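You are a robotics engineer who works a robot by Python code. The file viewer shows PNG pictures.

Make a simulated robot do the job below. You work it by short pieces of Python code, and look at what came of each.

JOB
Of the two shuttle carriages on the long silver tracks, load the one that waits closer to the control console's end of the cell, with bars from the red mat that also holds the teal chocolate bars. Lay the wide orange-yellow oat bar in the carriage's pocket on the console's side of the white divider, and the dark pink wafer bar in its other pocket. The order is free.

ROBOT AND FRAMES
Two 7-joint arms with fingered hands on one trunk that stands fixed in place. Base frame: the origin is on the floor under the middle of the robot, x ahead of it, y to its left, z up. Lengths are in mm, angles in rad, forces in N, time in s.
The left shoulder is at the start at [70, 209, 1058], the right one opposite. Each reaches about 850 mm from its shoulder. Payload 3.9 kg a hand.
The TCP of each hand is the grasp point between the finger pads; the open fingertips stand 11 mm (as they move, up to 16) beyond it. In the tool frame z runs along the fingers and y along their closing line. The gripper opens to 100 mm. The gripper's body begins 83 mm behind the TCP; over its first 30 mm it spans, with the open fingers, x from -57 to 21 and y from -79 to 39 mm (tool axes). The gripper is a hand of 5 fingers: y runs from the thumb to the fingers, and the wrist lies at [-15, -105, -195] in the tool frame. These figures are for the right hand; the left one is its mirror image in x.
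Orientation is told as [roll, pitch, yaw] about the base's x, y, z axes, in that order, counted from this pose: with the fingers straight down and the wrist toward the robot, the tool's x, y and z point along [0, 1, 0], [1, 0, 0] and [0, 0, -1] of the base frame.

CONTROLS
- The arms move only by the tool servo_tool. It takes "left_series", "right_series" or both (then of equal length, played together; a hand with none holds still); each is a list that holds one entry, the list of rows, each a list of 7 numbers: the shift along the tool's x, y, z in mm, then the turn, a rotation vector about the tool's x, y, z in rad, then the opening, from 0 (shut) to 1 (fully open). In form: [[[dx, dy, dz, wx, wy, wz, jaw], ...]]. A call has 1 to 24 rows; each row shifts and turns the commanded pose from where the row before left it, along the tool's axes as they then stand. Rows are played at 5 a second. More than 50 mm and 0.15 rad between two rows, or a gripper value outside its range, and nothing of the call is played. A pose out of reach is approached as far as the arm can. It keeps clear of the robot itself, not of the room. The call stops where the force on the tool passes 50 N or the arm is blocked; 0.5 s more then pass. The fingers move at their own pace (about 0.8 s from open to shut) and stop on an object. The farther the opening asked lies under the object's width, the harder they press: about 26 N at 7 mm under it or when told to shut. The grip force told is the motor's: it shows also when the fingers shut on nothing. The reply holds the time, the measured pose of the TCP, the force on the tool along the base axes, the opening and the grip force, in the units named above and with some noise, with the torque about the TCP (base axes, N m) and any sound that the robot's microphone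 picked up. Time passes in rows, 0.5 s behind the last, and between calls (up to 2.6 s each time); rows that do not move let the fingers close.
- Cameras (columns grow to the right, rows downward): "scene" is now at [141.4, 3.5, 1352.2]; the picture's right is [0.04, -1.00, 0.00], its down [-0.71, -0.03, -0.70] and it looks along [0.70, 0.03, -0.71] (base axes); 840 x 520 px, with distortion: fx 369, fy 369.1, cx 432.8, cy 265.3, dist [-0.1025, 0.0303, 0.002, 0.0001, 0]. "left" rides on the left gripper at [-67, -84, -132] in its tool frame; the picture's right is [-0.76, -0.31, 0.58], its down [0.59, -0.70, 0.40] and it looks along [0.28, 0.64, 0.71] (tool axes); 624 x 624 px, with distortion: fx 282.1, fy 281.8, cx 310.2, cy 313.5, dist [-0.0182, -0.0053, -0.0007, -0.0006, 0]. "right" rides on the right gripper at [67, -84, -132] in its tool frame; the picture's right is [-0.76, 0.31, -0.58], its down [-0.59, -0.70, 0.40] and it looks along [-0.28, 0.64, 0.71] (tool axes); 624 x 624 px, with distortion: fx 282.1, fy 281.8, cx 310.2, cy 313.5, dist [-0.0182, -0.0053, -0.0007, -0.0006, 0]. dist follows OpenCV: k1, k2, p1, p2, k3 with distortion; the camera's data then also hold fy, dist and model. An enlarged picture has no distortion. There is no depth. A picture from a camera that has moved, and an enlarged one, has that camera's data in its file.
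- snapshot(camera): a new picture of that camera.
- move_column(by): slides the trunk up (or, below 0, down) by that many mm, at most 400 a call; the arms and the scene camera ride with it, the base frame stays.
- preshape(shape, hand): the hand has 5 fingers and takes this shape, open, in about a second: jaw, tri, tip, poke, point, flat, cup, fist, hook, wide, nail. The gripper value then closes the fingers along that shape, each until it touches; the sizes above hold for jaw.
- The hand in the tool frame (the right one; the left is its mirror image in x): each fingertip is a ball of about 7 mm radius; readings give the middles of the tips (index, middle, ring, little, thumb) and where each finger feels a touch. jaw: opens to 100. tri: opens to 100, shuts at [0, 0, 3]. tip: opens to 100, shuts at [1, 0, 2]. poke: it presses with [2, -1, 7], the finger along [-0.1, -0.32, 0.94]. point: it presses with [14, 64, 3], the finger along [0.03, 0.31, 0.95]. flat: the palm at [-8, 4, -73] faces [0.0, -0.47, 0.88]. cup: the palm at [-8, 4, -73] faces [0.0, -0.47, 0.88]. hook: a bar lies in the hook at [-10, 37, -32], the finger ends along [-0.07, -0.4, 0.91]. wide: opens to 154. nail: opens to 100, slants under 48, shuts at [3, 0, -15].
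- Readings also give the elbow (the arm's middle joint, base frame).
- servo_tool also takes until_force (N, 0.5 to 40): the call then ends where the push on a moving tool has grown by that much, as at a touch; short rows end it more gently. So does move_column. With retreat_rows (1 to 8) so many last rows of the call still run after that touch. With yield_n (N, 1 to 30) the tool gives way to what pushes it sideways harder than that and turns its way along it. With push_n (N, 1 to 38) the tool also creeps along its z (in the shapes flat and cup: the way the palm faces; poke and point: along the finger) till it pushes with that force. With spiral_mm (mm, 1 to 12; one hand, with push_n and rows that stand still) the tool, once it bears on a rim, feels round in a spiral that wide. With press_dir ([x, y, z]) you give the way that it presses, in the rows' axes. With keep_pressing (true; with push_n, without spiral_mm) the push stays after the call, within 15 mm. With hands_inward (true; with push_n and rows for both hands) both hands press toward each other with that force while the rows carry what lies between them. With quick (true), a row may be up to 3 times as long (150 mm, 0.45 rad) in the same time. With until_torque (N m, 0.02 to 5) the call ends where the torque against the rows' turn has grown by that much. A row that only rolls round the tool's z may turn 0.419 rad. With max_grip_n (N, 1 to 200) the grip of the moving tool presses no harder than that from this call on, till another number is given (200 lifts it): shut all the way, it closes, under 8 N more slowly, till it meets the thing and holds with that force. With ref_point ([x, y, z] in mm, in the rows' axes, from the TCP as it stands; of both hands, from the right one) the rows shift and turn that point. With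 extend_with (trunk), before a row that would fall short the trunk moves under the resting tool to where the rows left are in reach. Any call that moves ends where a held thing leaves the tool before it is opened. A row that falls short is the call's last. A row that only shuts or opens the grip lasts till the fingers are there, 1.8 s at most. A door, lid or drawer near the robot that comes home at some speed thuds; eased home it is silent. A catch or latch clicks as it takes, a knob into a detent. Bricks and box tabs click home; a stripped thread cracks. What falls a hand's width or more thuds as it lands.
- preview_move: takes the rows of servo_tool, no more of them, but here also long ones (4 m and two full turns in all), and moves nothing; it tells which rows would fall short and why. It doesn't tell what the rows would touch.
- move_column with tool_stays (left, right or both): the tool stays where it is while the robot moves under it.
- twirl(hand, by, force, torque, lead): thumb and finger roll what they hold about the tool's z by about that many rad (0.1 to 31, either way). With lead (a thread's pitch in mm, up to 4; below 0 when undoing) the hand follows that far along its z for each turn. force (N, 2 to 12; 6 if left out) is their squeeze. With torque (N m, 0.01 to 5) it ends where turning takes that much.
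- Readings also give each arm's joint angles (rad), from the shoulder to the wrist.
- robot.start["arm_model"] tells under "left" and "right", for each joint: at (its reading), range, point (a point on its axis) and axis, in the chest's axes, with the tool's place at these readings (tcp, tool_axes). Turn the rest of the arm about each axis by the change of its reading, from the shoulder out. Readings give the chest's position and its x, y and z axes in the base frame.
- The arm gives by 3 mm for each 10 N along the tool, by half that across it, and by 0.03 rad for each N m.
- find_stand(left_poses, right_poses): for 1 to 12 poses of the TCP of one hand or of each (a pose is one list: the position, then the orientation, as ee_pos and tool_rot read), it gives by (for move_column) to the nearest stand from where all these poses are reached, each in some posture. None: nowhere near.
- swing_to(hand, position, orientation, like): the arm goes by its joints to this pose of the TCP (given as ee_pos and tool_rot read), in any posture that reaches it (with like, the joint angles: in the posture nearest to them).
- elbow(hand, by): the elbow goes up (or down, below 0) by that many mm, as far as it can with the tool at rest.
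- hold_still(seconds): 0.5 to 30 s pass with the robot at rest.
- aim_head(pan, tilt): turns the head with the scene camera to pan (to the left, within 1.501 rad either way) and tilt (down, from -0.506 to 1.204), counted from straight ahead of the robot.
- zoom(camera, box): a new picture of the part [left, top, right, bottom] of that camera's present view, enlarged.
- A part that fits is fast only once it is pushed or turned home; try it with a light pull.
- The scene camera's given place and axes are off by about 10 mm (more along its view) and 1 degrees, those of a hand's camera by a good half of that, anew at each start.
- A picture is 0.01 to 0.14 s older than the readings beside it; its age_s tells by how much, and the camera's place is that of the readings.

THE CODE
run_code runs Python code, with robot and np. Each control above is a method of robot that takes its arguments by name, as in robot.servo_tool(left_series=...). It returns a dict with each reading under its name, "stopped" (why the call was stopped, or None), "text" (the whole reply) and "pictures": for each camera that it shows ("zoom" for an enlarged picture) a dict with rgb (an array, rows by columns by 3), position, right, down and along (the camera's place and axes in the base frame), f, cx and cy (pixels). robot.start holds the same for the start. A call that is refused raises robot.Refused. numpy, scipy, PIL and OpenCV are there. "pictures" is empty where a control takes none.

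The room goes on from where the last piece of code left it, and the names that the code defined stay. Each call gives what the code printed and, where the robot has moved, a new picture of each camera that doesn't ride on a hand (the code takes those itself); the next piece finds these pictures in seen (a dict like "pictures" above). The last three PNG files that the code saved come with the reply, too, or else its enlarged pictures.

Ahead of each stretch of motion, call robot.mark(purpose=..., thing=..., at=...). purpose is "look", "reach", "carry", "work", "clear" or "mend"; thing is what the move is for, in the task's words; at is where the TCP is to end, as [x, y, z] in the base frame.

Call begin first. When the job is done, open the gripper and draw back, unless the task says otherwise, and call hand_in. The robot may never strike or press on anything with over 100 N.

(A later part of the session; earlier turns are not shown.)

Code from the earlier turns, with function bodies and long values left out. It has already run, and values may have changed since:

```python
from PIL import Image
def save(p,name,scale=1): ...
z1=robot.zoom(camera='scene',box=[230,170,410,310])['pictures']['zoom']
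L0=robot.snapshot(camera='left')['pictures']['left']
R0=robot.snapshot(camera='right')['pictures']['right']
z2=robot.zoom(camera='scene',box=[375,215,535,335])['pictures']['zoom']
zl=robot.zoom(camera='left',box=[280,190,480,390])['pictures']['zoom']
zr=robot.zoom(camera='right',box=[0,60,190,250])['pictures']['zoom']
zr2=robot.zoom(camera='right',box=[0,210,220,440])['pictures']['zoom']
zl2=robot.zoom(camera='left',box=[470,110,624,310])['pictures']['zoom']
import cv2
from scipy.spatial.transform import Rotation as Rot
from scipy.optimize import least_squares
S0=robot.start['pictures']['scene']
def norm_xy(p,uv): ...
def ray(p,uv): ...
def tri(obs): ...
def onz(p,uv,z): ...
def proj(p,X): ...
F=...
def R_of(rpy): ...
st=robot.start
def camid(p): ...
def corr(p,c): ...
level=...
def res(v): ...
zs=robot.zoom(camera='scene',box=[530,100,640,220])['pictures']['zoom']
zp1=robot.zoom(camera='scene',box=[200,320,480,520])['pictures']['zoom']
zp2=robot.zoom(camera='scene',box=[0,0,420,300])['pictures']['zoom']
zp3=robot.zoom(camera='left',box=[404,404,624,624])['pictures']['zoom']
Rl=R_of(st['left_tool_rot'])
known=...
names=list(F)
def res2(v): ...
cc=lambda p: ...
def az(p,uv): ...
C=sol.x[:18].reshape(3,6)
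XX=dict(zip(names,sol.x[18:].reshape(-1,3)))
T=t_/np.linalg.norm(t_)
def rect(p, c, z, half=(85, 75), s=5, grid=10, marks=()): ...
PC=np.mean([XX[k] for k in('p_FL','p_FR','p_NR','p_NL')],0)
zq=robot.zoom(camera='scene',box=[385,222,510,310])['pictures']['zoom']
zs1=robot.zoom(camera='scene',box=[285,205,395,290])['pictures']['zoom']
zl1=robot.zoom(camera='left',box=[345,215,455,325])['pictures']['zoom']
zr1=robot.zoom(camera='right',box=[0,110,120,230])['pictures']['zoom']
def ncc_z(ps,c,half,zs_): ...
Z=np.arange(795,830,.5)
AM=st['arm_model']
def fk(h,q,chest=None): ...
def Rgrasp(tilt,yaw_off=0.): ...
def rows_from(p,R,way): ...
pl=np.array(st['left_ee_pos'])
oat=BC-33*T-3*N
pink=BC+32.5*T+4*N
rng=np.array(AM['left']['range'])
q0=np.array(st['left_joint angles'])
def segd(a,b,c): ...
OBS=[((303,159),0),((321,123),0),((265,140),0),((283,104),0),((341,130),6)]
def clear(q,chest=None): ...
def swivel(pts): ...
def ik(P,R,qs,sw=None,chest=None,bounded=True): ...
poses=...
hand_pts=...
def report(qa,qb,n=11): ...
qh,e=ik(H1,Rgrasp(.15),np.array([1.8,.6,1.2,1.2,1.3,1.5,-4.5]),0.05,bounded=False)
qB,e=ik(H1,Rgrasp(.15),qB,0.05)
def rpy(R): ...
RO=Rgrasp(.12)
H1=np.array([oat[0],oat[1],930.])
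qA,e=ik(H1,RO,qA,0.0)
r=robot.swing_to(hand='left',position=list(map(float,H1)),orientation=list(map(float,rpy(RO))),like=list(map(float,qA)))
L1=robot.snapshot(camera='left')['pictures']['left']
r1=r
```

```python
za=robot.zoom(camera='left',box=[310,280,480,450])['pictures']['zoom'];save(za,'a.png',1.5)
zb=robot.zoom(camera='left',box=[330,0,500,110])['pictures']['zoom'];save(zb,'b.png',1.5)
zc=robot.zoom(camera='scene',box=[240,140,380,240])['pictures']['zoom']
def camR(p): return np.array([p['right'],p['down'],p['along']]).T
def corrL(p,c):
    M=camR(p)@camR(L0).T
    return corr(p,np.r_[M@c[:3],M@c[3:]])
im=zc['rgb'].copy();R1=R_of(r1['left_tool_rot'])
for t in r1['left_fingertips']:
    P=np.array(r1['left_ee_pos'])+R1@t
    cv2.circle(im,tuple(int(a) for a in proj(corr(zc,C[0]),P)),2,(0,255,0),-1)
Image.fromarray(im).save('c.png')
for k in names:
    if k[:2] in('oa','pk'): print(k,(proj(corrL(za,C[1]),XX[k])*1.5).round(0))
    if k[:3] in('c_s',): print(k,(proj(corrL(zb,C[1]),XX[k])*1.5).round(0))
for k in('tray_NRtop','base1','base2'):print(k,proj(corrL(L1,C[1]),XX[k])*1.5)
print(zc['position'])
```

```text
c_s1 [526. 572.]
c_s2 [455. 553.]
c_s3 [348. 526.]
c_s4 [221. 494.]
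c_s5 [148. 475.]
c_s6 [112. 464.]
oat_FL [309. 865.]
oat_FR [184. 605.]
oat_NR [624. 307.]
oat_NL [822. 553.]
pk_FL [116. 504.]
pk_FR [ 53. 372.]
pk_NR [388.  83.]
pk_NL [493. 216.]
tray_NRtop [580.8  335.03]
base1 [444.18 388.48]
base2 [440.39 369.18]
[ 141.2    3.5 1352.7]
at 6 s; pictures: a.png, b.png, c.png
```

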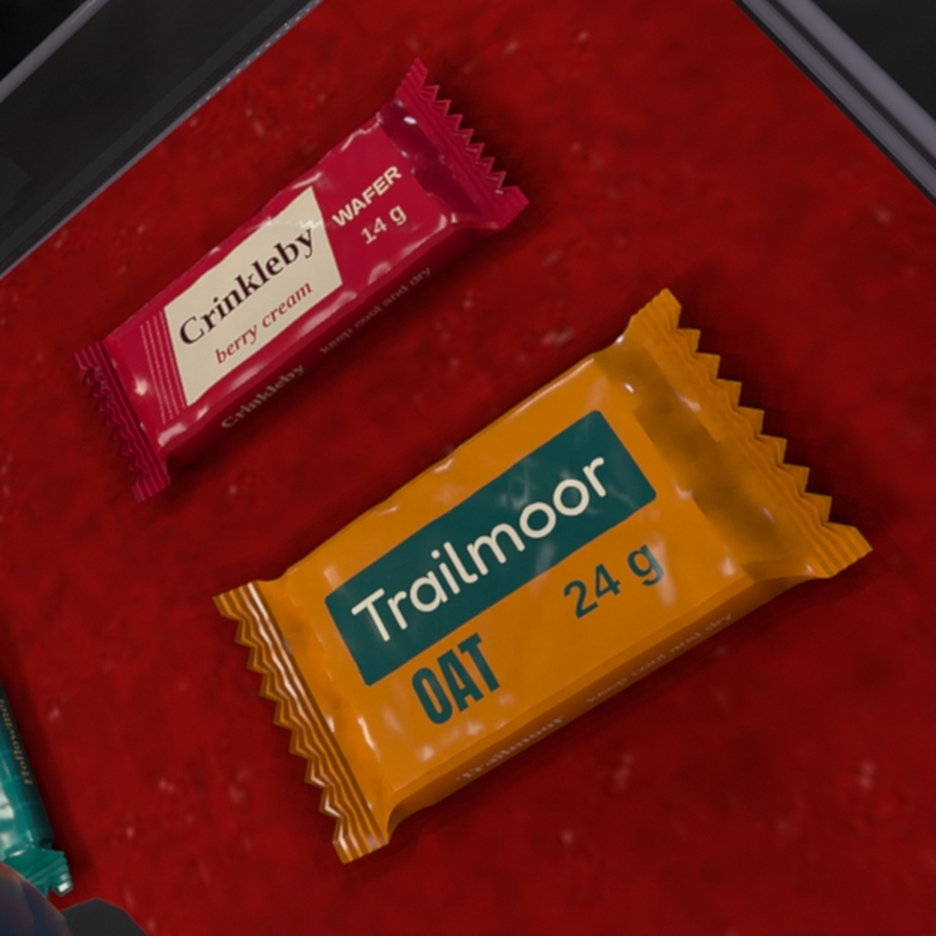

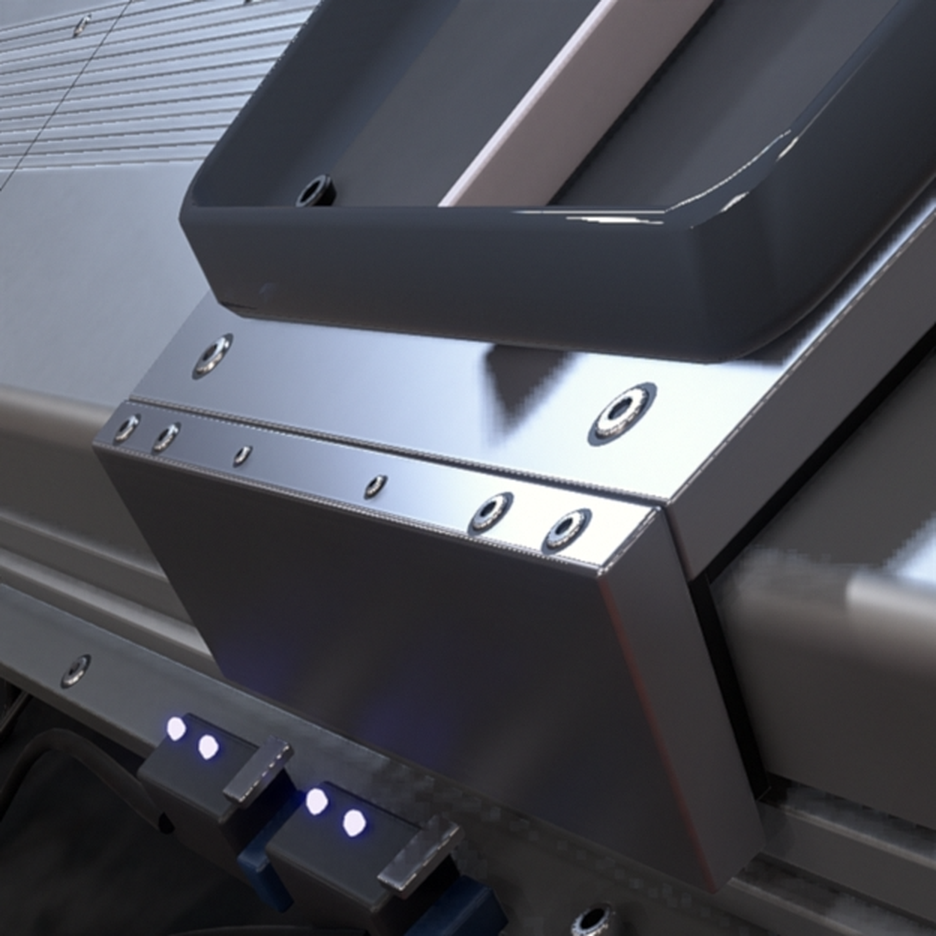

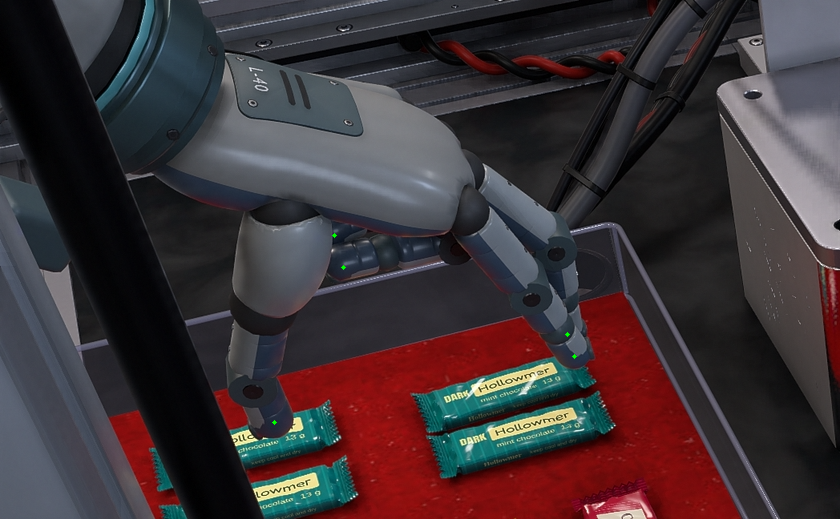

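```python
def h15(u,v): return (u/1.5-.17,v/1.5-.17)
def tag(p,cam,view): p['cam']=cam;p['view']=view;return p
for p in(S0,z1,z2,zs,zp1,zp2,zq,zs1):tag(p,0,0)
for p in(L0,zl,zl2,zp3,zl1):tag(p,1,1)
for p in(R0,zr,zr2,zr1):tag(p,2,2)
for p in(L1,za,zb):tag(p,1,3)
tag(zc,0,0)
for k,uv in dict(c_s1=(567,527),c_s2=(491,512),c_s3=(375,486),c_s4=(243,455),c_s5=(166,436),c_s6=(127,429),p_NR=(314,190)).items():F[k].append((zb,h15(*uv)))
F['oat_FL']=[(zs1,(219,255)),(zl1,(97,406)),(zr1,(785-624,128)),(za,h15(344,863))]
F['oat_FR']=[(zs1,(341,215)),(zl1,(180,299)),(zr1,(965-624,213)),(za,h15(213,598))]
F['oat_NR']=[(zs1,(404,381)),(zl1,(384,424)),(zr1,(792-624,390)),(za,h15(667,288))]
F['oat_NL']=[(zs1,(274,424)),(zl1,(287,541)),(za,h15(873,549))]
F['pk_FL']=[(zs1,(409,194)),(zl1,(220,238)),(zr1,(1076-624,264)),(za,h15(139,501))]
F['pk_FR']=[(zs1,(496,167)),(zl1,(285,160)),(zr1,(1191-624,322)),(za,h15(74,355))]
F['pk_NR']=[(zs1,(566,308)),(zl1,(494,254)),(zr1,(1059-624,479)),(za,h15(418,58))]
F['pk_NL']=[(zs1,(474,345)),(zl1,(421,347)),(zr1,(924-624,425)),(za,h15(528,203))]
F['lab_o1']=[(zs1,(279,266)),(zl1,(165,384)),(za,h15(365,686))]
F['lab_o2']=[(zs1,(323,254)),(zl1,(194,347)),(za,h15(324,597))]
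F['lab_o3']=[(zs1,(357,347)),(zl1,(313,419)),(za,h15(598,409))]
F['lab_o4']=[(zs1,(312,361)),(zl1,(286,459)),(za,h15(657,496))]
F['lab_p1']=[(zs1,(438,211)),(zl1,(279,241)),(za,h15(187,404))]
F['lab_p2']=[(zs1,(491,204)),(zl1,(312,197)),(za,h15(164,309))]
F['lab_p4']=[(zs1,(466,272)),(zl1,(355,284)),(za,h15(341,286))]
for k in('mat_FR',):F.pop(k,None)
tl1=[np.array(r1['left_ee_pos'])+R1@t for t in r1['left_fingertips']]
known+= [(zc,(575,355),tl1[0],4),(zc,(272,422),tl1[4],5)]
views={0:S0,1:L0,2:R0,3:L1}
def cfun(p,C,V):
    ref=[S0,L0,R0][p['cam']];M=camR(p)@camR(ref).T;c=C[p['cam']]
    return corr(p,np.r_[M@c[:3],M@c[3:]]+V[p['view']])
def bundle():
    global C,V,XX,names
    names=list(F);nv=max(views)+1
    X0=np.array([XX[k] if k in XX else tri(F[k])[0] for k in names])
    pics={id(p):p for k in F for p,_ in F[k]};pics.update({id(k[0]):k[0] for k in known})
    def rs(v):
        C=v[:18].reshape(3,6);V=v[18:18+6*nv].reshape(-1,6);X=v[18+6*nv:].reshape(-1,3);r=[]
        cp={i:cfun(p,C,V) for i,p in pics.items()}
        for i,k in enumerate(names):
            s=3. if k[:2] in('oa','pk','te','tr','ma') and k[:3]!='trk' else 1.5
            for p,uv in F[k]: r+=list((proj(cp[id(p)],X[i])-uv)/s)
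        for g in level:
            z=np.array([X[names.index(k),2] for k in g]);r+=list((z-z.mean())/0.3)
        for j,(sp,sr) in enumerate([(7,0.012),(6,0.008),(6,0.008)]): r+=list(C[j,:3]/sp)+list(C[j,3:]/sr)
        r+=list((V[:,:3]/.5).ravel())+list((V[:,3:]/.002).ravel())
        for p,uv,P,s in known: r+=list((proj(cp[id(p)],P)-uv)/s)
        return np.array(r)
    sc=np.r_[np.tile([1,1,1,.002,.002,.002],3+nv),np.ones(X0.size)]
    s=least_squares(rs,np.r_[C.ravel(),np.zeros(6*nv),X0.ravel()],x_scale=sc,loss='soft_l1',f_scale=2,max_nfev=25)
    C=s.x[:18].reshape(3,6);V=s.x[18:18+6*nv].reshape(-1,6);XX=dict(zip(names,s.x[18+6*nv:].reshape(-1,3)))
    sd=np.sqrt(np.diag(np.linalg.inv(s.jac.T@s.jac)))[18+6*nv:].reshape(-1,3)
    np.set_printoptions(precision=4);print(s.cost,len(s.fun));print(C);print(V)
    for i,k in enumerate(names):
        if k[:2] in('oa','pk','p_','la','di') or k in('c_s1','c_s6','tab','tray_NRtop'):print(k,XX[k].round(1),sd[i].round(1))
bundle()
cc=lambda p:cfun(p,C,V)
OC=np.mean([XX[k] for k in('oat_FL','oat_FR','oat_NR','oat_NL')],0);KC=np.mean([XX[k] for k in('pk_FL','pk_FR','pk_NR','pk_NL')],0);PC=np.mean([XX[k] for k in('p_FL','p_FR','p_NR','p_NL')],0);BC=(OC+KC)/2
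t_=XX['c_s6']-XX['c_s1']+XX['p_FR']-XX['p_FL']+XX['p_NR']-XX['p_NL']+XX['trk_R']-XX['trk_a'];t_[2]=0;T=t_/np.linalg.norm(t_);N=np.array([-T[1],T[0],0])
print(OC,KC,PC,T)
ps=[cc(zs1),cc(zl1),cc(zr1),cc(za)]
print('mat',ncc_z(ps,BC+3*T+10*N,(6,30),Z))
Image.fromarray(np.hstack([rect(cc(p),BC,BC[2],half=(75,70),s=4) for p in (zs1,za,zr1)])).save('c.png')
```

```text
583.7056822392993 344
[[ -1.1249   2.4485   3.7233  -0.0041  -0.0037  -0.0147]
 [  3.437    5.2945 -14.309   -0.0066   0.0061  -0.0072]
 [ -3.4686   2.3316   6.9383   0.0009   0.0099   0.0013]]
[[-0.0057  0.0123  0.0184 -0.0001 -0.0001 -0.0003]
 [-0.5986 -0.4481  0.1635 -0.001   0.0017  0.0003]
 [-0.0231  0.0159  0.0418  0.0001  0.0005  0.0001]
 [ 0.7461 -0.408  -0.1879 -0.0009 -0.0009 -0.0009]]
c_s1 [602.3  77.7 919.9] [1.1 0.6 1.2]
c_s6 [658.8 -37.3 920.1] [1.3 0.6 1.2]
p_FL [573.7  60.  921.9] [1.2 0.6 1.4]
p_FR [622.8 -39.7 921.5] [1.3 0.7 1.4]
p_NR [620.3 -77.5 917.6] [1.6 1.1 2.2]
p_NL [505.9  25.4 921.1] [1.1 0.8 1.4]
div_far [605.4  21.1 931.7] [1.2 0.6 1.3]
oat_FL [722.5 293.2 817.5] [1.8 1.1 2.1]
oat_FR [742.6 253.  820.3] [1.8 1.  2. ]
oat_NR [663.8 214.1 815.2] [1.4 0.8 1.8]
oat_NL [643.9 254.5 813.7] [1.5 0.9 2.1]
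pk_FL [761.8 233.2 814.6] [1.9 1.  2. ]
pk_FR [776.4 202.9 815.8] [1.9 1.  1.9]
pk_NR [698.4 164.1 817.5] [1.5 0.8 1.8]
pk_NL [683.4 194.5 813.9] [1.5 0.8 1.8]
tray_NRtop [673.6 111.1 846. ] [1.8 1.1 2.3]
tab [294.1 221.6 786.4] [1.2 1.3 2.8]
lab_o1 [715.3 268.7 820. ] [1.7 0.9 2. ]
lab_o2 [721.6 254.8 820.3] [1.7 0.9 2. ]
lab_o3 [674.7 231.8 820.1] [1.4 0.8 1.7]
lab_o4 [668.2 245.3 819.1] [1.4 0.8 1.8]
lab_p1 [747.4 218.2 818.2] [1.8 0.9 1.9]
lab_p2 [751.6 200.1 819.8] [1.7 0.9 1.8]
lab_p4 [715.9 202.5 817.1] [1.5 0.8 1.8]
[693.1911 253.7124 816.6698] [730.0072 198.6925 815.433 ] [580.691   -7.9438 920.5212] [ 0.5009 -0.8655  0.    ]
mat (np.float64(806.5), np.float64(0.73))
at 6 s; pictures: c.png
```

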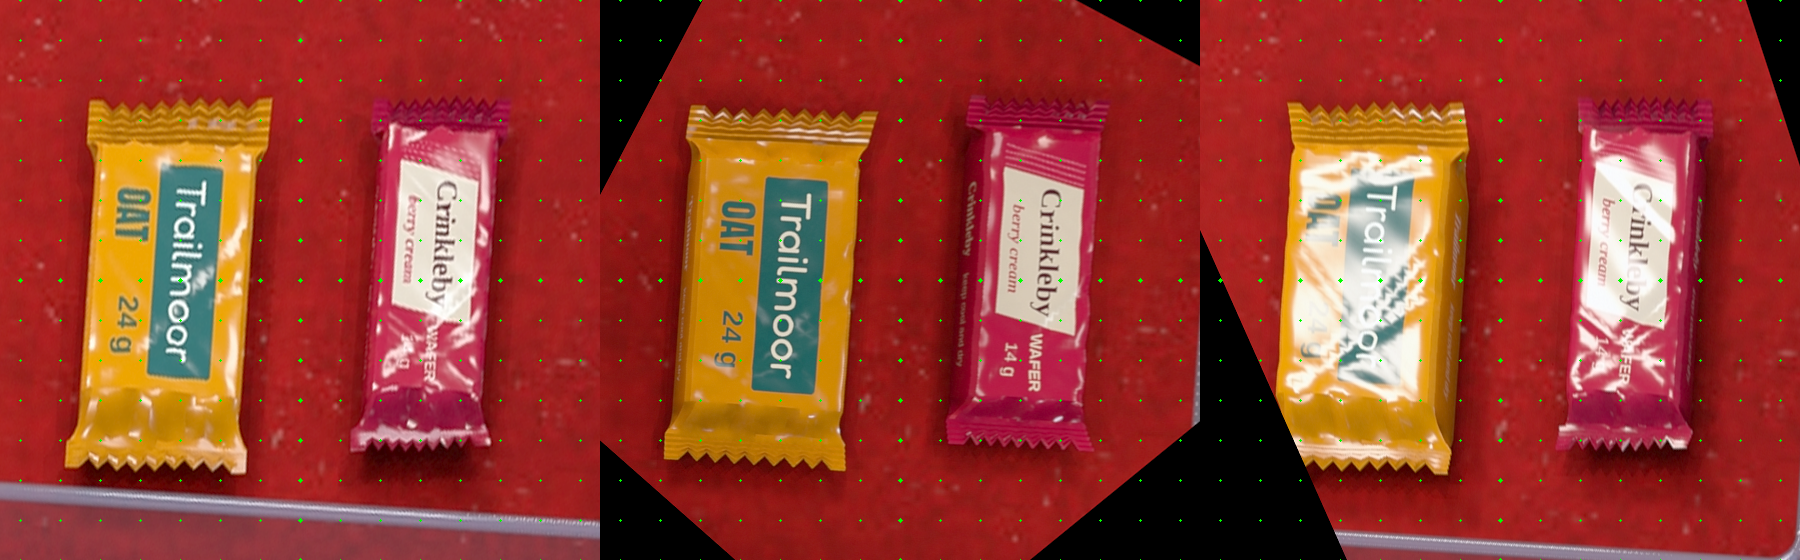

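```python
F['p_FR'].append(F['p_NR'].pop());XX['p_NR']=np.array([555.,-73,922])
def update():
    global OC,KC,PC,BC,T,N
    OC=np.mean([XX[k] for k in('oat_FL','oat_FR','oat_NR','oat_NL')],0);KC=np.mean([XX[k] for k in('pk_FL','pk_FR','pk_NR','pk_NL')],0);PC=np.mean([XX[k] for k in('p_FL','p_FR','p_NR','p_NL')],0);BC=(OC+KC)/2
    t_=XX['c_s6']-XX['c_s1']+XX['p_FR']-XX['p_FL']+XX['p_NR']-XX['p_NL']+XX['trk_R']-XX['trk_a'];t_[2]=0;T=t_/np.linalg.norm(t_);N=np.array([-T[1],T[0],0])
    print(OC,KC,PC,T)
bundle();update()
ps=[cc(zs1),cc(zl1),cc(zr1),cc(za)]
print('mat',ncc_z(ps,BC+3*T+10*N,(6,30),Z))
Image.fromarray(np.hstack([rect(cc(p),BC,BC[2],half=(75,70),s=4) for p in (zs1,za,zr1)])).save('c.png')
```

```text
45.6079234563988 344
[[ -0.3778   1.5683   4.8836  -0.0024  -0.0013  -0.0138]
 [  3.8539   3.9303 -13.8048  -0.0033   0.0098  -0.0023]
 [ -2.4234   1.7367   6.4322   0.003    0.0119   0.0015]]
[[-0.0019  0.008   0.0236 -0.0001 -0.     -0.0003]
 [-0.7505 -0.3883  0.4067 -0.0018 -0.0002 -0.0012]
 [-0.0165  0.0119  0.0394  0.0002  0.0006  0.0001]
 [ 0.7368 -0.5293 -0.4437  0.001  -0.0013  0.0011]]
c_s1 [602.9  77.9 918.8] [1.1 0.6 1.2]
c_s6 [660.2 -37.2 918.6] [1.3 0.6 1.3]
p_FL [573.5  60.  923.2] [1.1 0.6 1.3]
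p_FR [622.  -38.8 923.3] [1.2 0.6 1.3]
p_NR [553.7 -72.8 923.2] [1.2 0.7 1.3]
p_NL [505.2  26.3 923.3] [1.  0.7 1.3]
div_far [605.8  21.2 931.3] [1.2 0.6 1.4]
oat_FL [723.  294.5 816.2] [1.8 1.1 2.1]
oat_FR [743.3 254.2 819. ] [1.8 1.  2. ]
oat_NR [664.  214.9 814.4] [1.4 0.8 1.8]
oat_NL [643.6 255.2 813.5] [1.5 0.9 2.1]
pk_FL [762.6 234.5 813.2] [1.9 1.  2. ]
pk_FR [777.3 204.1 814.4] [1.9 1.  2. ]
pk_NR [698.9 164.9 816.4] [1.5 0.8 1.8]
pk_NL [683.8 195.4 812.9] [1.5 0.8 1.8]
tray_NRtop [674.2 111.8 844.7] [1.9 1.1 2.3]
tab [293.3 221.3 787.6] [1.2 1.3 2.8]
lab_o1 [715.5 269.8 819.1] [1.7 0.9 2. ]
lab_o2 [721.9 255.9 819.3] [1.7 0.9 2. ]
lab_o3 [674.7 232.7 819.5] [1.4 0.8 1.7]
lab_o4 [668.1 246.2 818.7] [1.4 0.8 1.8]
lab_p1 [748.1 219.3 816.9] [1.8 0.9 2. ]
lab_p2 [752.5 201.1 818.5] [1.7 0.9 1.9]
lab_p4 [716.4 203.5 816.1] [1.6 0.8 1.8]
[693.4568 254.7063 815.8091] [730.672  199.6962 814.2331] [563.5992  -6.3219 923.2631] [ 0.4428 -0.8966  0.    ]
mat (np.float64(805.0), np.float64(0.81))
at 6 s; pictures: c.png
```

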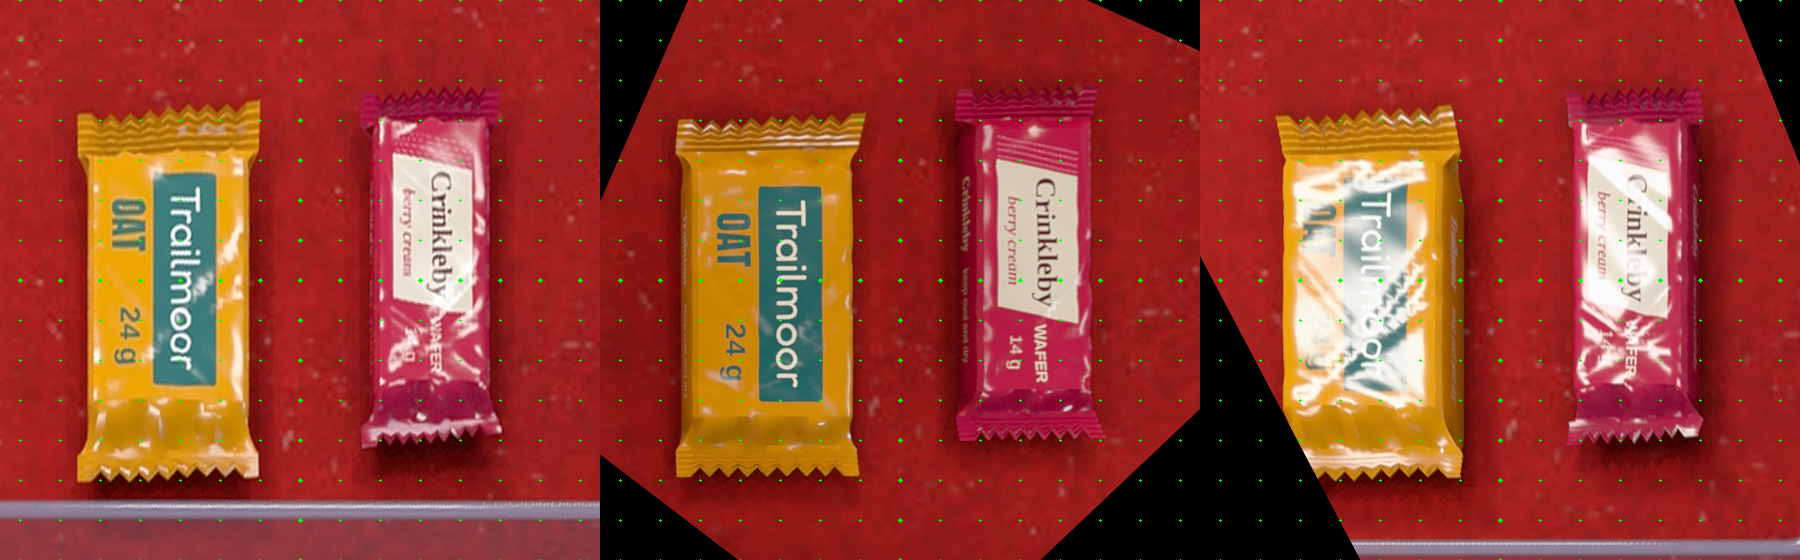

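```python
cur=r1
def pose(r): return np.array(r['left_ee_pos'],float),R_of(r['left_tool_rot'])
def brief(r):
    print({k[5:]:r[k] for k in r if k.startswith('left_')},'stopped',r['stopped'],'chest',r['chest position'])
    q=np.array(r['left_joint angles']);print('swivel',round(swivel(fk('left',q)[2]),2),'post clearance',round(clear(q,r['chest position'])))
    known_keys=('left_','right_','time','trunk','chest','head')
    print([l for l in r['text'].split('\n') if not l.startswith(known_keys)])
def go(way,**kw):
    global cur
    p,R=pose(cur);cur=robot.servo_tool(left_series=[rows_from(p,R,way)],**kw);brief(cur);return cur
def tipsW(r):
    p,R=pose(r);return np.array([p+R@t for t in r['left_fingertips']])
RO=Rgrasp(.12)
p,R=pose(cur);G=np.array([OC[0],OC[1],836.])-0.5*N
way=[(p+(G-p)*s,RO,j) for s,j in[(.15,.9),(.42,.75),(.7,.62),(.9,.58),(1,.58)]]
go(way);print(tipsW(cur).round(1))
L2=robot.snapshot(camera='left')['pictures']['left'];save(L2,'L2.png',1.5);r2=cur
save(robot.zoom(camera='scene',box=[260,190,390,290])['pictures']['zoom'],'a.png')
save(robot.zoom(camera='right',box=[0,70,150,230])['pictures']['zoom'],'b.png')
```

```text
{'ee_pos': [691.8, 255.4, 835.1], 'tool_rot': [0.125, 0.004, -1.116], 'wrist_force': [0.0, 0.8, -0.3], 'moment': [0.0, 0.01, 0.04], 'finger_gap': 55.0, 'grasp_force': 0.1, 'shape': 'tri', 'fingertips': [[-8.4, 30.5, 4.2], [9.3, 29.3, 2.6], [23.3, -16.4, -43.0], [32.9, -15.9, -49.9], [-1.5, -27.2, 2.0]], 'joint angles': [1.548, 0.744, 1.52, 0.941, 1.751, 1.241, 1.689], 'elbow': [302.2, 381.5, 1049.4]} stopped None chest [0.4, 0.2, 1059.0]
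swivel 0.05 post clearance 112
["left joints allow a turn about the tool's z of: [0.349, -0.698]"]
[[698.2 224.6 829.8]
 [713.2 233.3 833.6]
 [700.6 277.8 880.7]
 [708.6 281.1 888.8]
 [678.7 279.3 833. ]]
at 8 s; pictures: scene, L2.png, a.png, b.png
```

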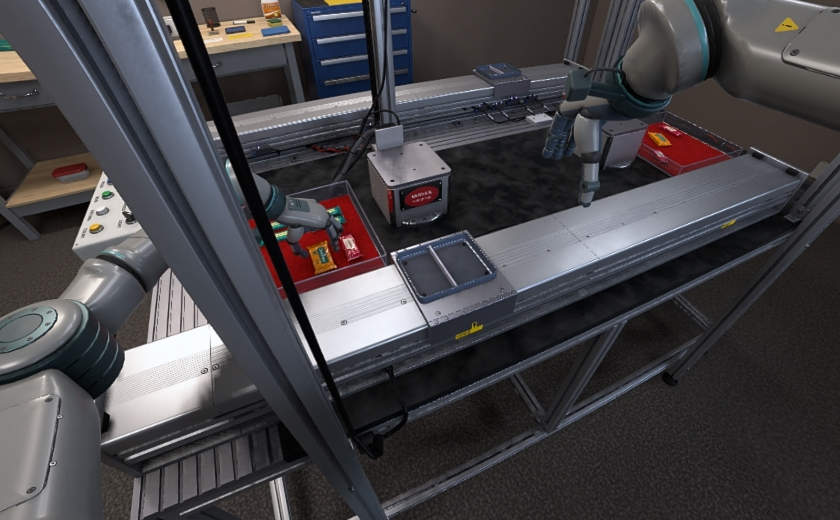

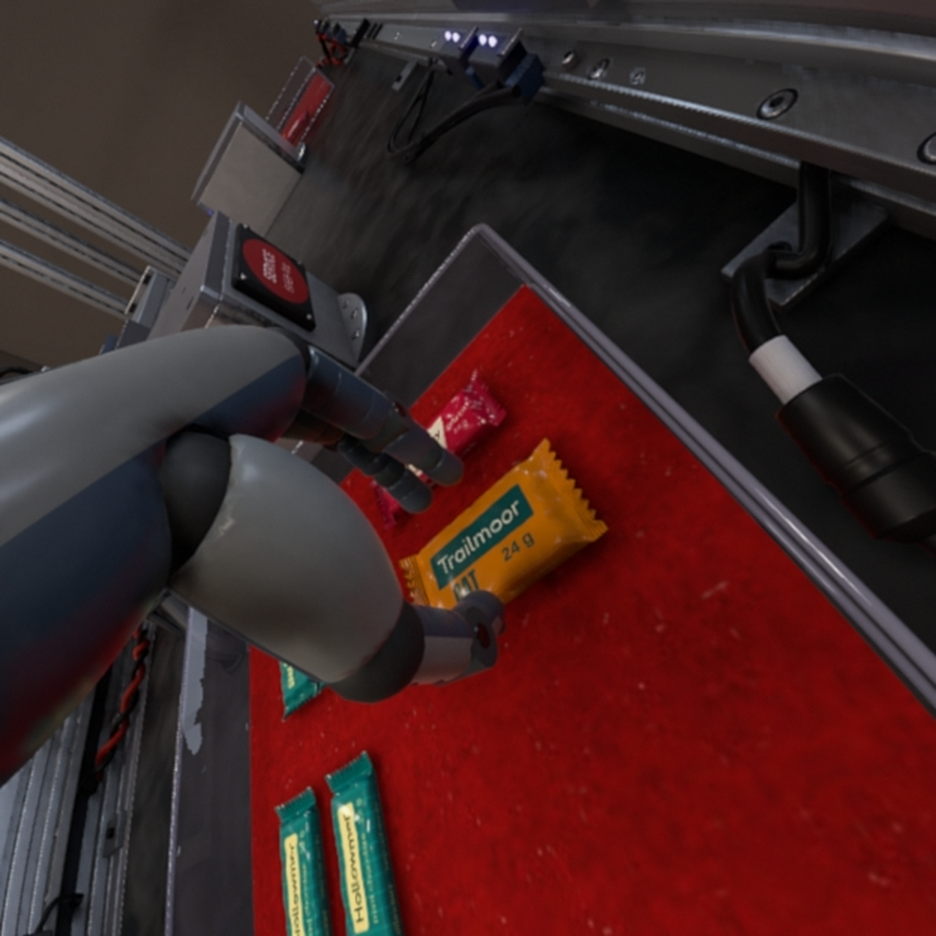

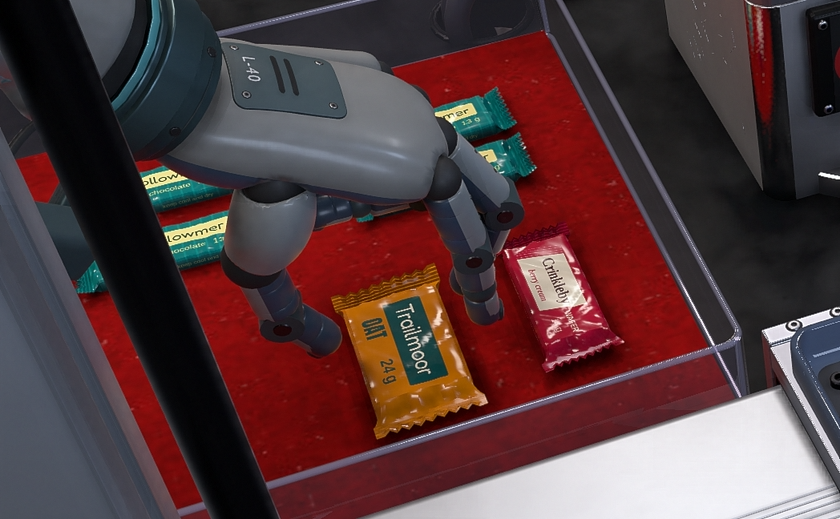

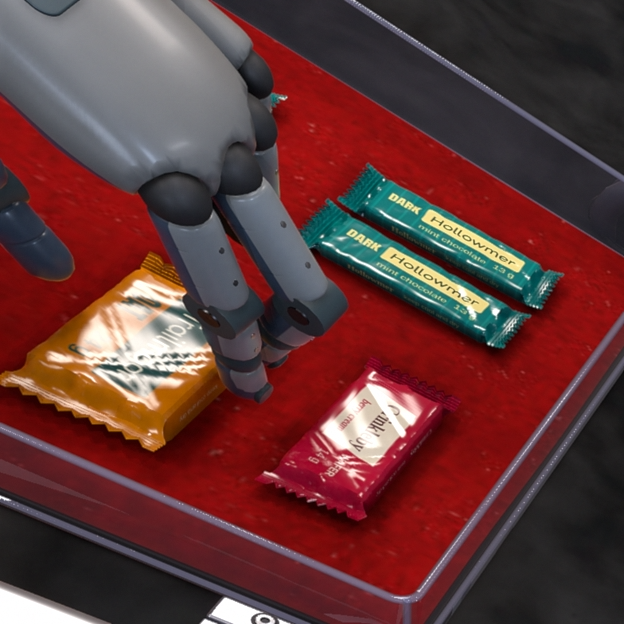

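```python
zd=tag(robot.zoom(camera='scene',box=[275,205,365,285])['pictures']['zoom'],0,0)
ze=tag(robot.zoom(camera='left',box=[250,270,410,430])['pictures']['zoom'],1,4)
zf=tag(robot.zoom(camera='right',box=[0,100,110,210])['pictures']['zoom'],2,2)
V=np.vstack([V[:4],np.zeros((1,6))])
def draw(p,tips,s=1.5):
    q=cc(p);im=cv2.resize((255*(p['rgb']/255.)**.7).astype(np.uint8),None,fx=s,fy=s,interpolation=cv2.INTER_CUBIC)
    for P in tips:
        cv2.circle(im,tuple(int(s*a) for a in proj(q,P)),int(s*7*p['f']/((P-q['position'])@q['along'])),(0,255,0),1)
    return im
tw=tipsW(cur)[[0,1,4]]
for p,n in((zd,'a'),(ze,'b'),(zf,'c')):
    im=draw(p,tw)
    for k in XX:
        if k[:2] in('oa','pk','la'): cv2.circle(im,tuple(int(1.5*a) for a in proj(cc(p),XX[k])),3,(0,255,255),-1)
    Image.fromarray(im).save(n+'.png')
print(((tw-OC)@T).round(1),((tw-OC)@N).round(1))
```

```text
[ 29.1  28.  -28.6] [-9.1  8.3 -2.3]
at 8 s; pictures: a.png, b.png, c.png
```

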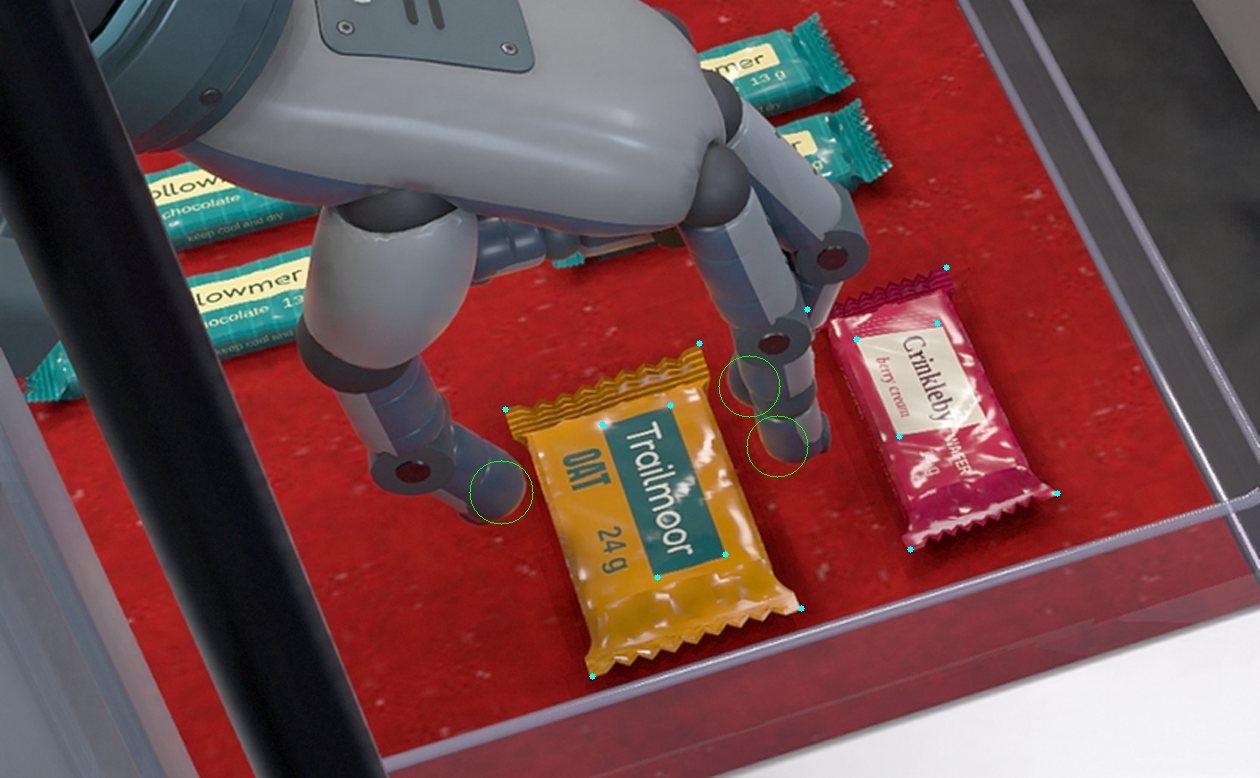

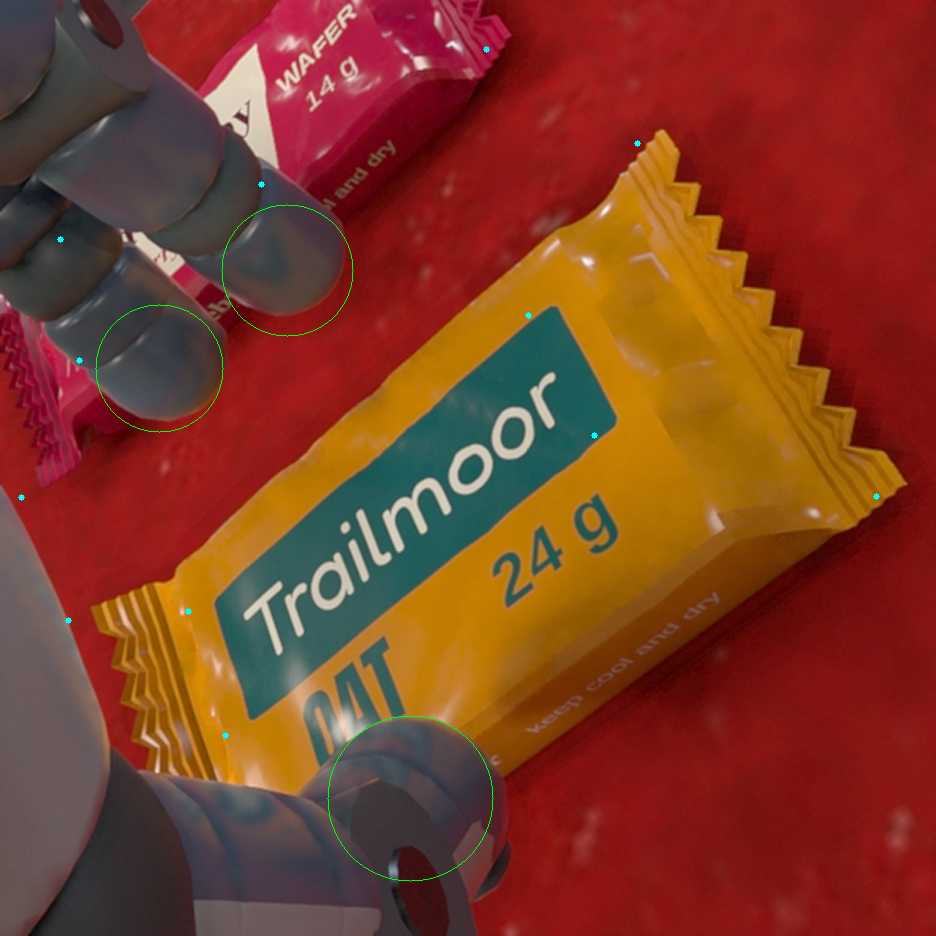

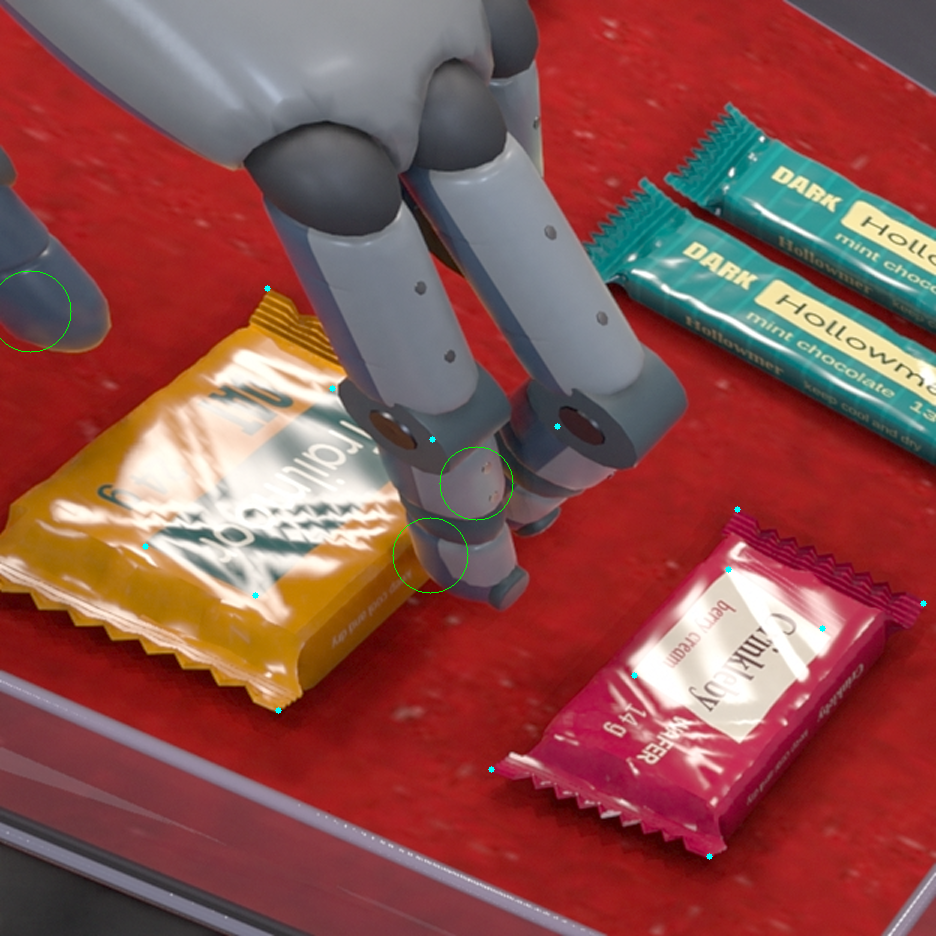

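```python
p,R=pose(cur);print(p+R@[-67,-84,-132],ze['position'],L2['position'])
p_,R_=pose(r1);print(R_.T@(L1['position']-p_),R.T@(ze['position']-p),Rl.T@(L0['position']-pl))
print(Rot.from_matrix((R.T@camR(ze))@(R_.T@camR(L1)).T).as_rotvec())
views[4]=ze
for k,uv in dict(oat_FR=(91,608),oat_NR=(661,128),oat_NL=(907,484),pk_NL=(513,35),pk_FL=(44,488),lab_o1=(250,721),lab_o2=(214,600),lab_o3=(555,305),lab_o4=(619,426)).items():F[k].append((ze,h15(*uv)))
known+=[(zf,h15(462,562),tw[0],4),(zf,h15(68,312),tw[2],4),(zd,h15(784,438),tw[0],3),(zd,h15(495,489),tw[2],3),(ze,h15(283,257),tw[0],5),(ze,h15(163,360),tw[1],5),(ze,h15(420,795),tw[2],6)]
bundle();update()
for p,n in((zd,'a'),(ze,'b'),(zf,'c')):
    im=draw(p,tw)
    for k in XX:
        if k[:2] in('oa','pk','la'): cv2.circle(im,tuple(int(1.5*a) for a in proj(cc(p),XX[k])),3,(0,255,255),-1)
    Image.fromarray(im).save(n+'.png')
print(((tw-OC)@T).round(1),((tw-OC)@N).round(1))
ps=[cc(zs1),cc(zl1),cc(zr1),cc(za)]
print('mat',ncc_z(ps,BC+3*T+10*N,(6,30),Z))
```

```text
[580.6122 293.9889 958.0519] [580.8 295.5 957.4] [580.8 295.5 957.4]
[ -65.1741  -87.4087 -132.0459] [ -66.2559  -85.2724 -131.2443] [ -64.8457  -84.5691 -132.0155]
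[-0.0022 -0.0004  0.0014]
62.01954362594539 382
[[ -0.1848  -0.4661   6.5327  -0.0019   0.0018  -0.01  ]
 [  3.1517   2.5403 -12.0954  -0.004    0.0131   0.0013]
 [ -2.2823   0.8325   7.1241   0.0045   0.0159   0.0064]]
[[-0.0009 -0.0024  0.0303 -0.0001  0.0001 -0.0003]
 [-0.8477 -0.3108  0.2941 -0.0002  0.001  -0.0013]
 [-0.0156  0.0058  0.0426  0.0003  0.0007  0.0004]
 [ 0.0593 -1.0027 -0.8085 -0.0007  0.0016 -0.    ]
 [ 0.5257  0.1685  0.3339  0.0002 -0.0017  0.0013]]
c_s1 [600.6  77.8 919.8] [0.7 0.5 0.7]
c_s6 [658.1 -36.8 919.5] [0.9 0.5 0.8]
p_FL [571.4  59.8 924.2] [0.8 0.5 0.8]
p_FR [620.1 -38.6 924.3] [0.9 0.5 0.8]
p_NR [552.2 -72.9 924.2] [1.  0.6 0.9]
p_NL [503.5  25.7 924.3] [0.8 0.6 0.9]
div_far [603.8  21.2 932.2] [0.9 0.5 1. ]
oat_FL [719.1 294.6 817.5] [1.  0.7 1.2]
oat_FR [739.5 254.5 820.1] [0.9 0.5 0.9]
oat_NR [660.6 215.  815.7] [0.7 0.5 0.8]
oat_NL [640.4 255.3 814.1] [0.8 0.5 1.3]
pk_FL [758.9 235.  813.9] [1.  0.6 1. ]
pk_FR [773.6 204.6 815.3] [1.1 0.7 1.2]
pk_NR [695.7 165.2 817.4] [0.8 0.6 1.1]
pk_NL [680.3 195.5 813.9] [0.7 0.5 0.9]
tray_NRtop [671.2 112.  845.8] [1.4 0.9 1.8]
tab [290.5 219.9 790.1] [0.8 1.1 2.4]
lab_o1 [712.1 269.8 819.9] [0.9 0.4 1. ]
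lab_o2 [718.8 256.1 819.6] [0.9 0.4 1. ]
lab_o3 [671.6 232.7 819.9] [0.7 0.4 0.8]
lab_o4 [665.2 246.4 819.3] [0.7 0.4 1. ]
lab_p1 [745.  219.7 817.4] [1.1 0.6 1.2]
lab_p2 [749.3 201.5 819. ] [1.  0.5 1.2]
lab_p4 [713.4 203.7 816.7] [0.9 0.5 1.1]
[689.8803 254.848  816.8691] [727.1264 200.0796 815.1438] [561.7892  -6.4702 924.2434] [ 0.4457 -0.8952  0.    ]
[ 30.8  29.7 -26.9] [-6.1 11.3  0.9]
mat (np.float64(806.0), np.float64(0.77))
at 8 s; pictures: a.png, b.png, c.png
```

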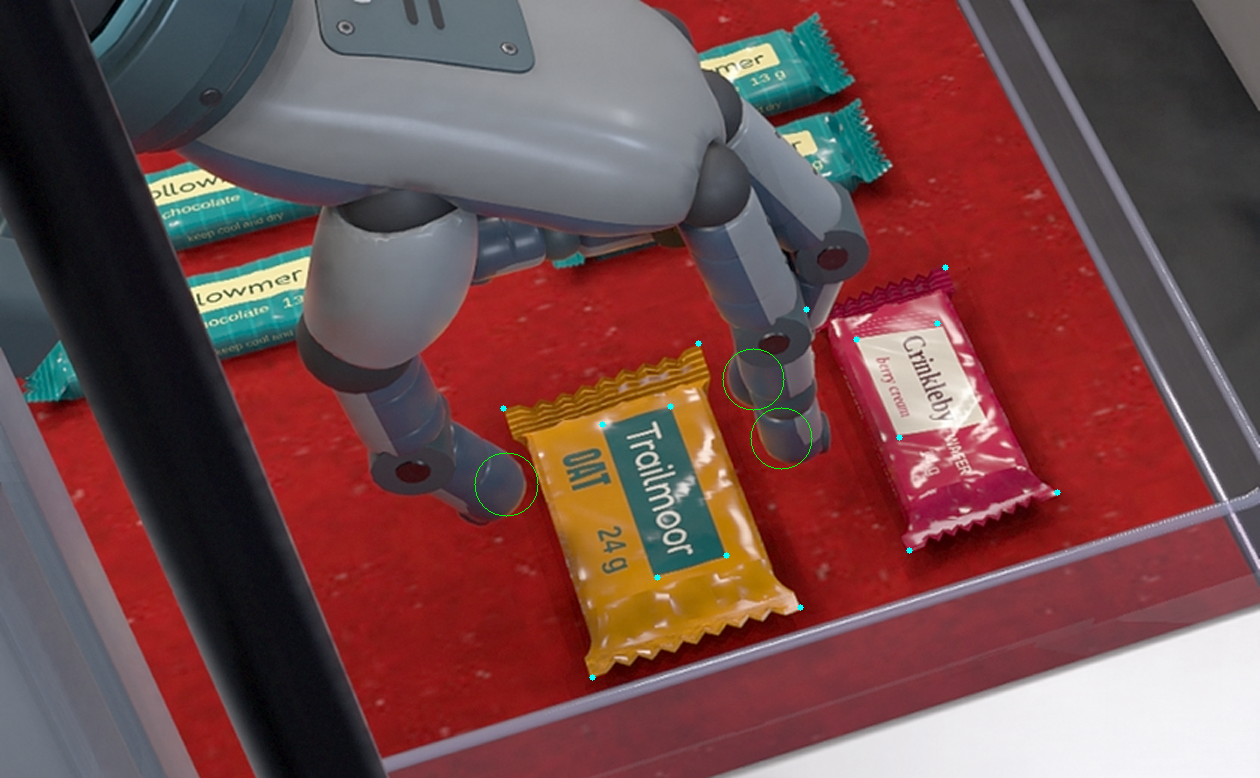

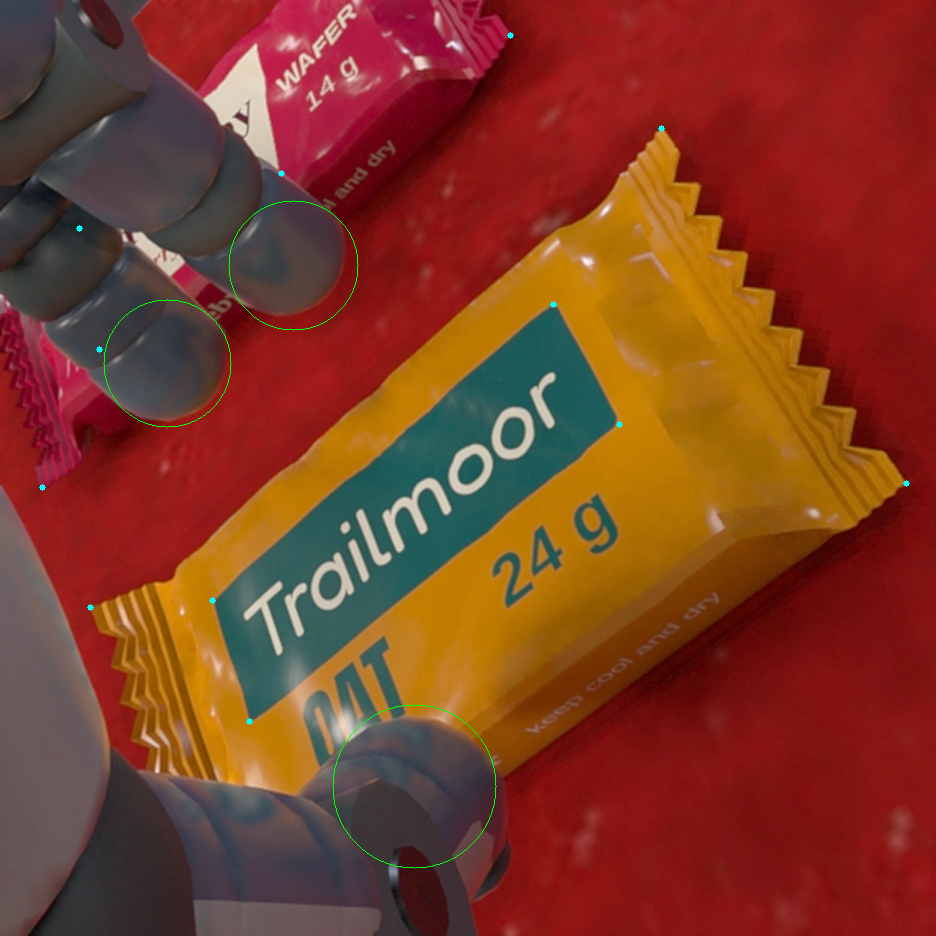

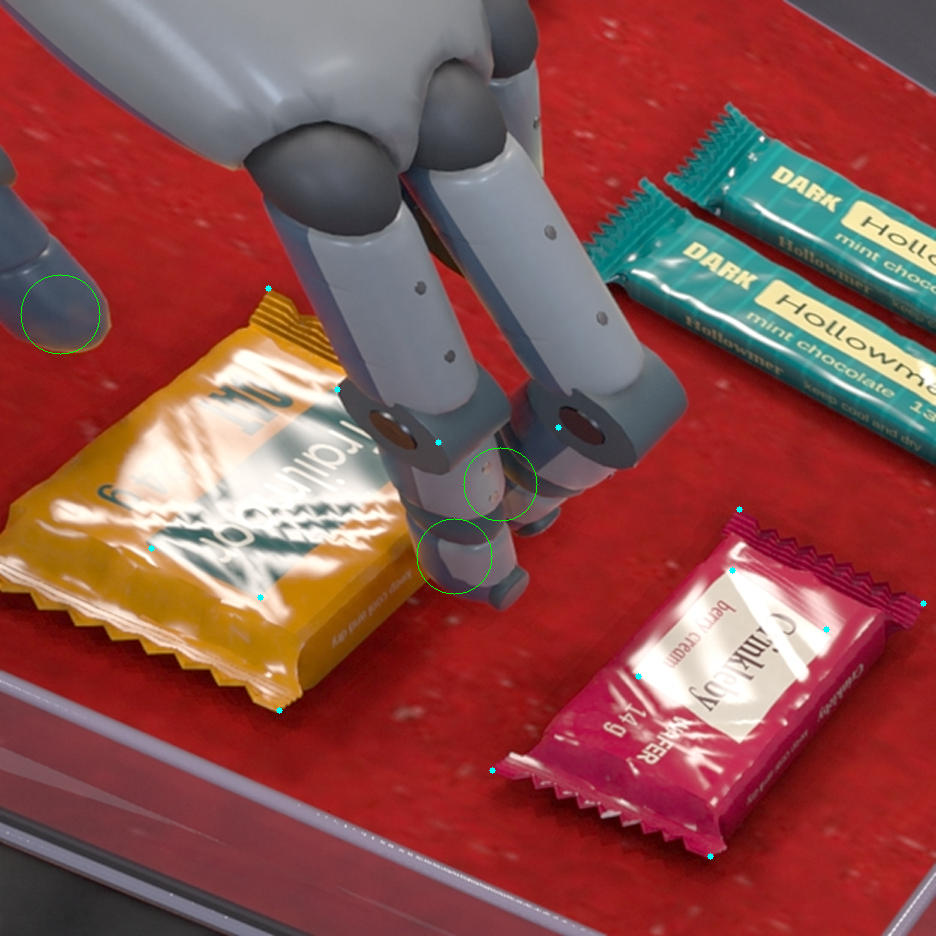

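```python
RO=Rgrasp(.07)@Rot.from_rotvec([-.03,0,0]).as_matrix()
p,R=pose(cur);G=np.array([OC[0],OC[1],817.])-0.7*T
Rmid=R@Rot.from_rotvec(.6*Rot.from_matrix(R.T@RO).as_rotvec()).as_matrix()
go([(np.r_[G[:2],831.],Rmid,.68),(np.r_[G[:2],826.],RO,.68),(np.r_[G[:2],821.],RO,.68),(np.r_[G[:2],818.5],RO,.68),(G,RO,.68)],until_force=2.5)
tw=tipsW(cur)[[0,1,4]];print(((tw-OC)@T).round(1),((tw-OC)@N).round(1),tw[:,2].round(1))
save(robot.zoom(camera='scene',box=[275,205,365,285])['pictures']['zoom'],'a.png')
save(robot.zoom(camera='left',box=[240,250,420,430])['pictures']['zoom'],'b.png')
```

```text
{'ee_pos': [690.7, 254.8, 819.5], 'tool_rot': [0.072, -0.029, -1.109], 'wrist_force': [0.7, 0.0, 2.2], 'moment': [0.08, 0.0, -0.02], 'finger_gap': 67.4, 'grasp_force': 0.1, 'shape': 'tri', 'fingertips': [[-8.8, 41.2, 4.0], [8.7, 40.8, 4.6], [22.8, -16.5, -40.8], [32.0, -17.0, -48.5], [-0.1, -42.1, 3.2]], 'joint angles': [1.501, 0.717, 1.541, 0.866, 1.806, 1.265, 1.632], 'elbow': [305.3, 375.6, 1041.5]} stopped None chest [0.2, 0.1, 1059.0]
swivel 0.04 post clearance 109
["left joints allow a turn about the tool's z of: [0.175, -0.698]"]
[ 41.7  41.3 -41.6] [-7.8  9.7  0.8] [816.1 816.7 815.1]
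at 9 s; pictures: scene, a.png, b.png
```

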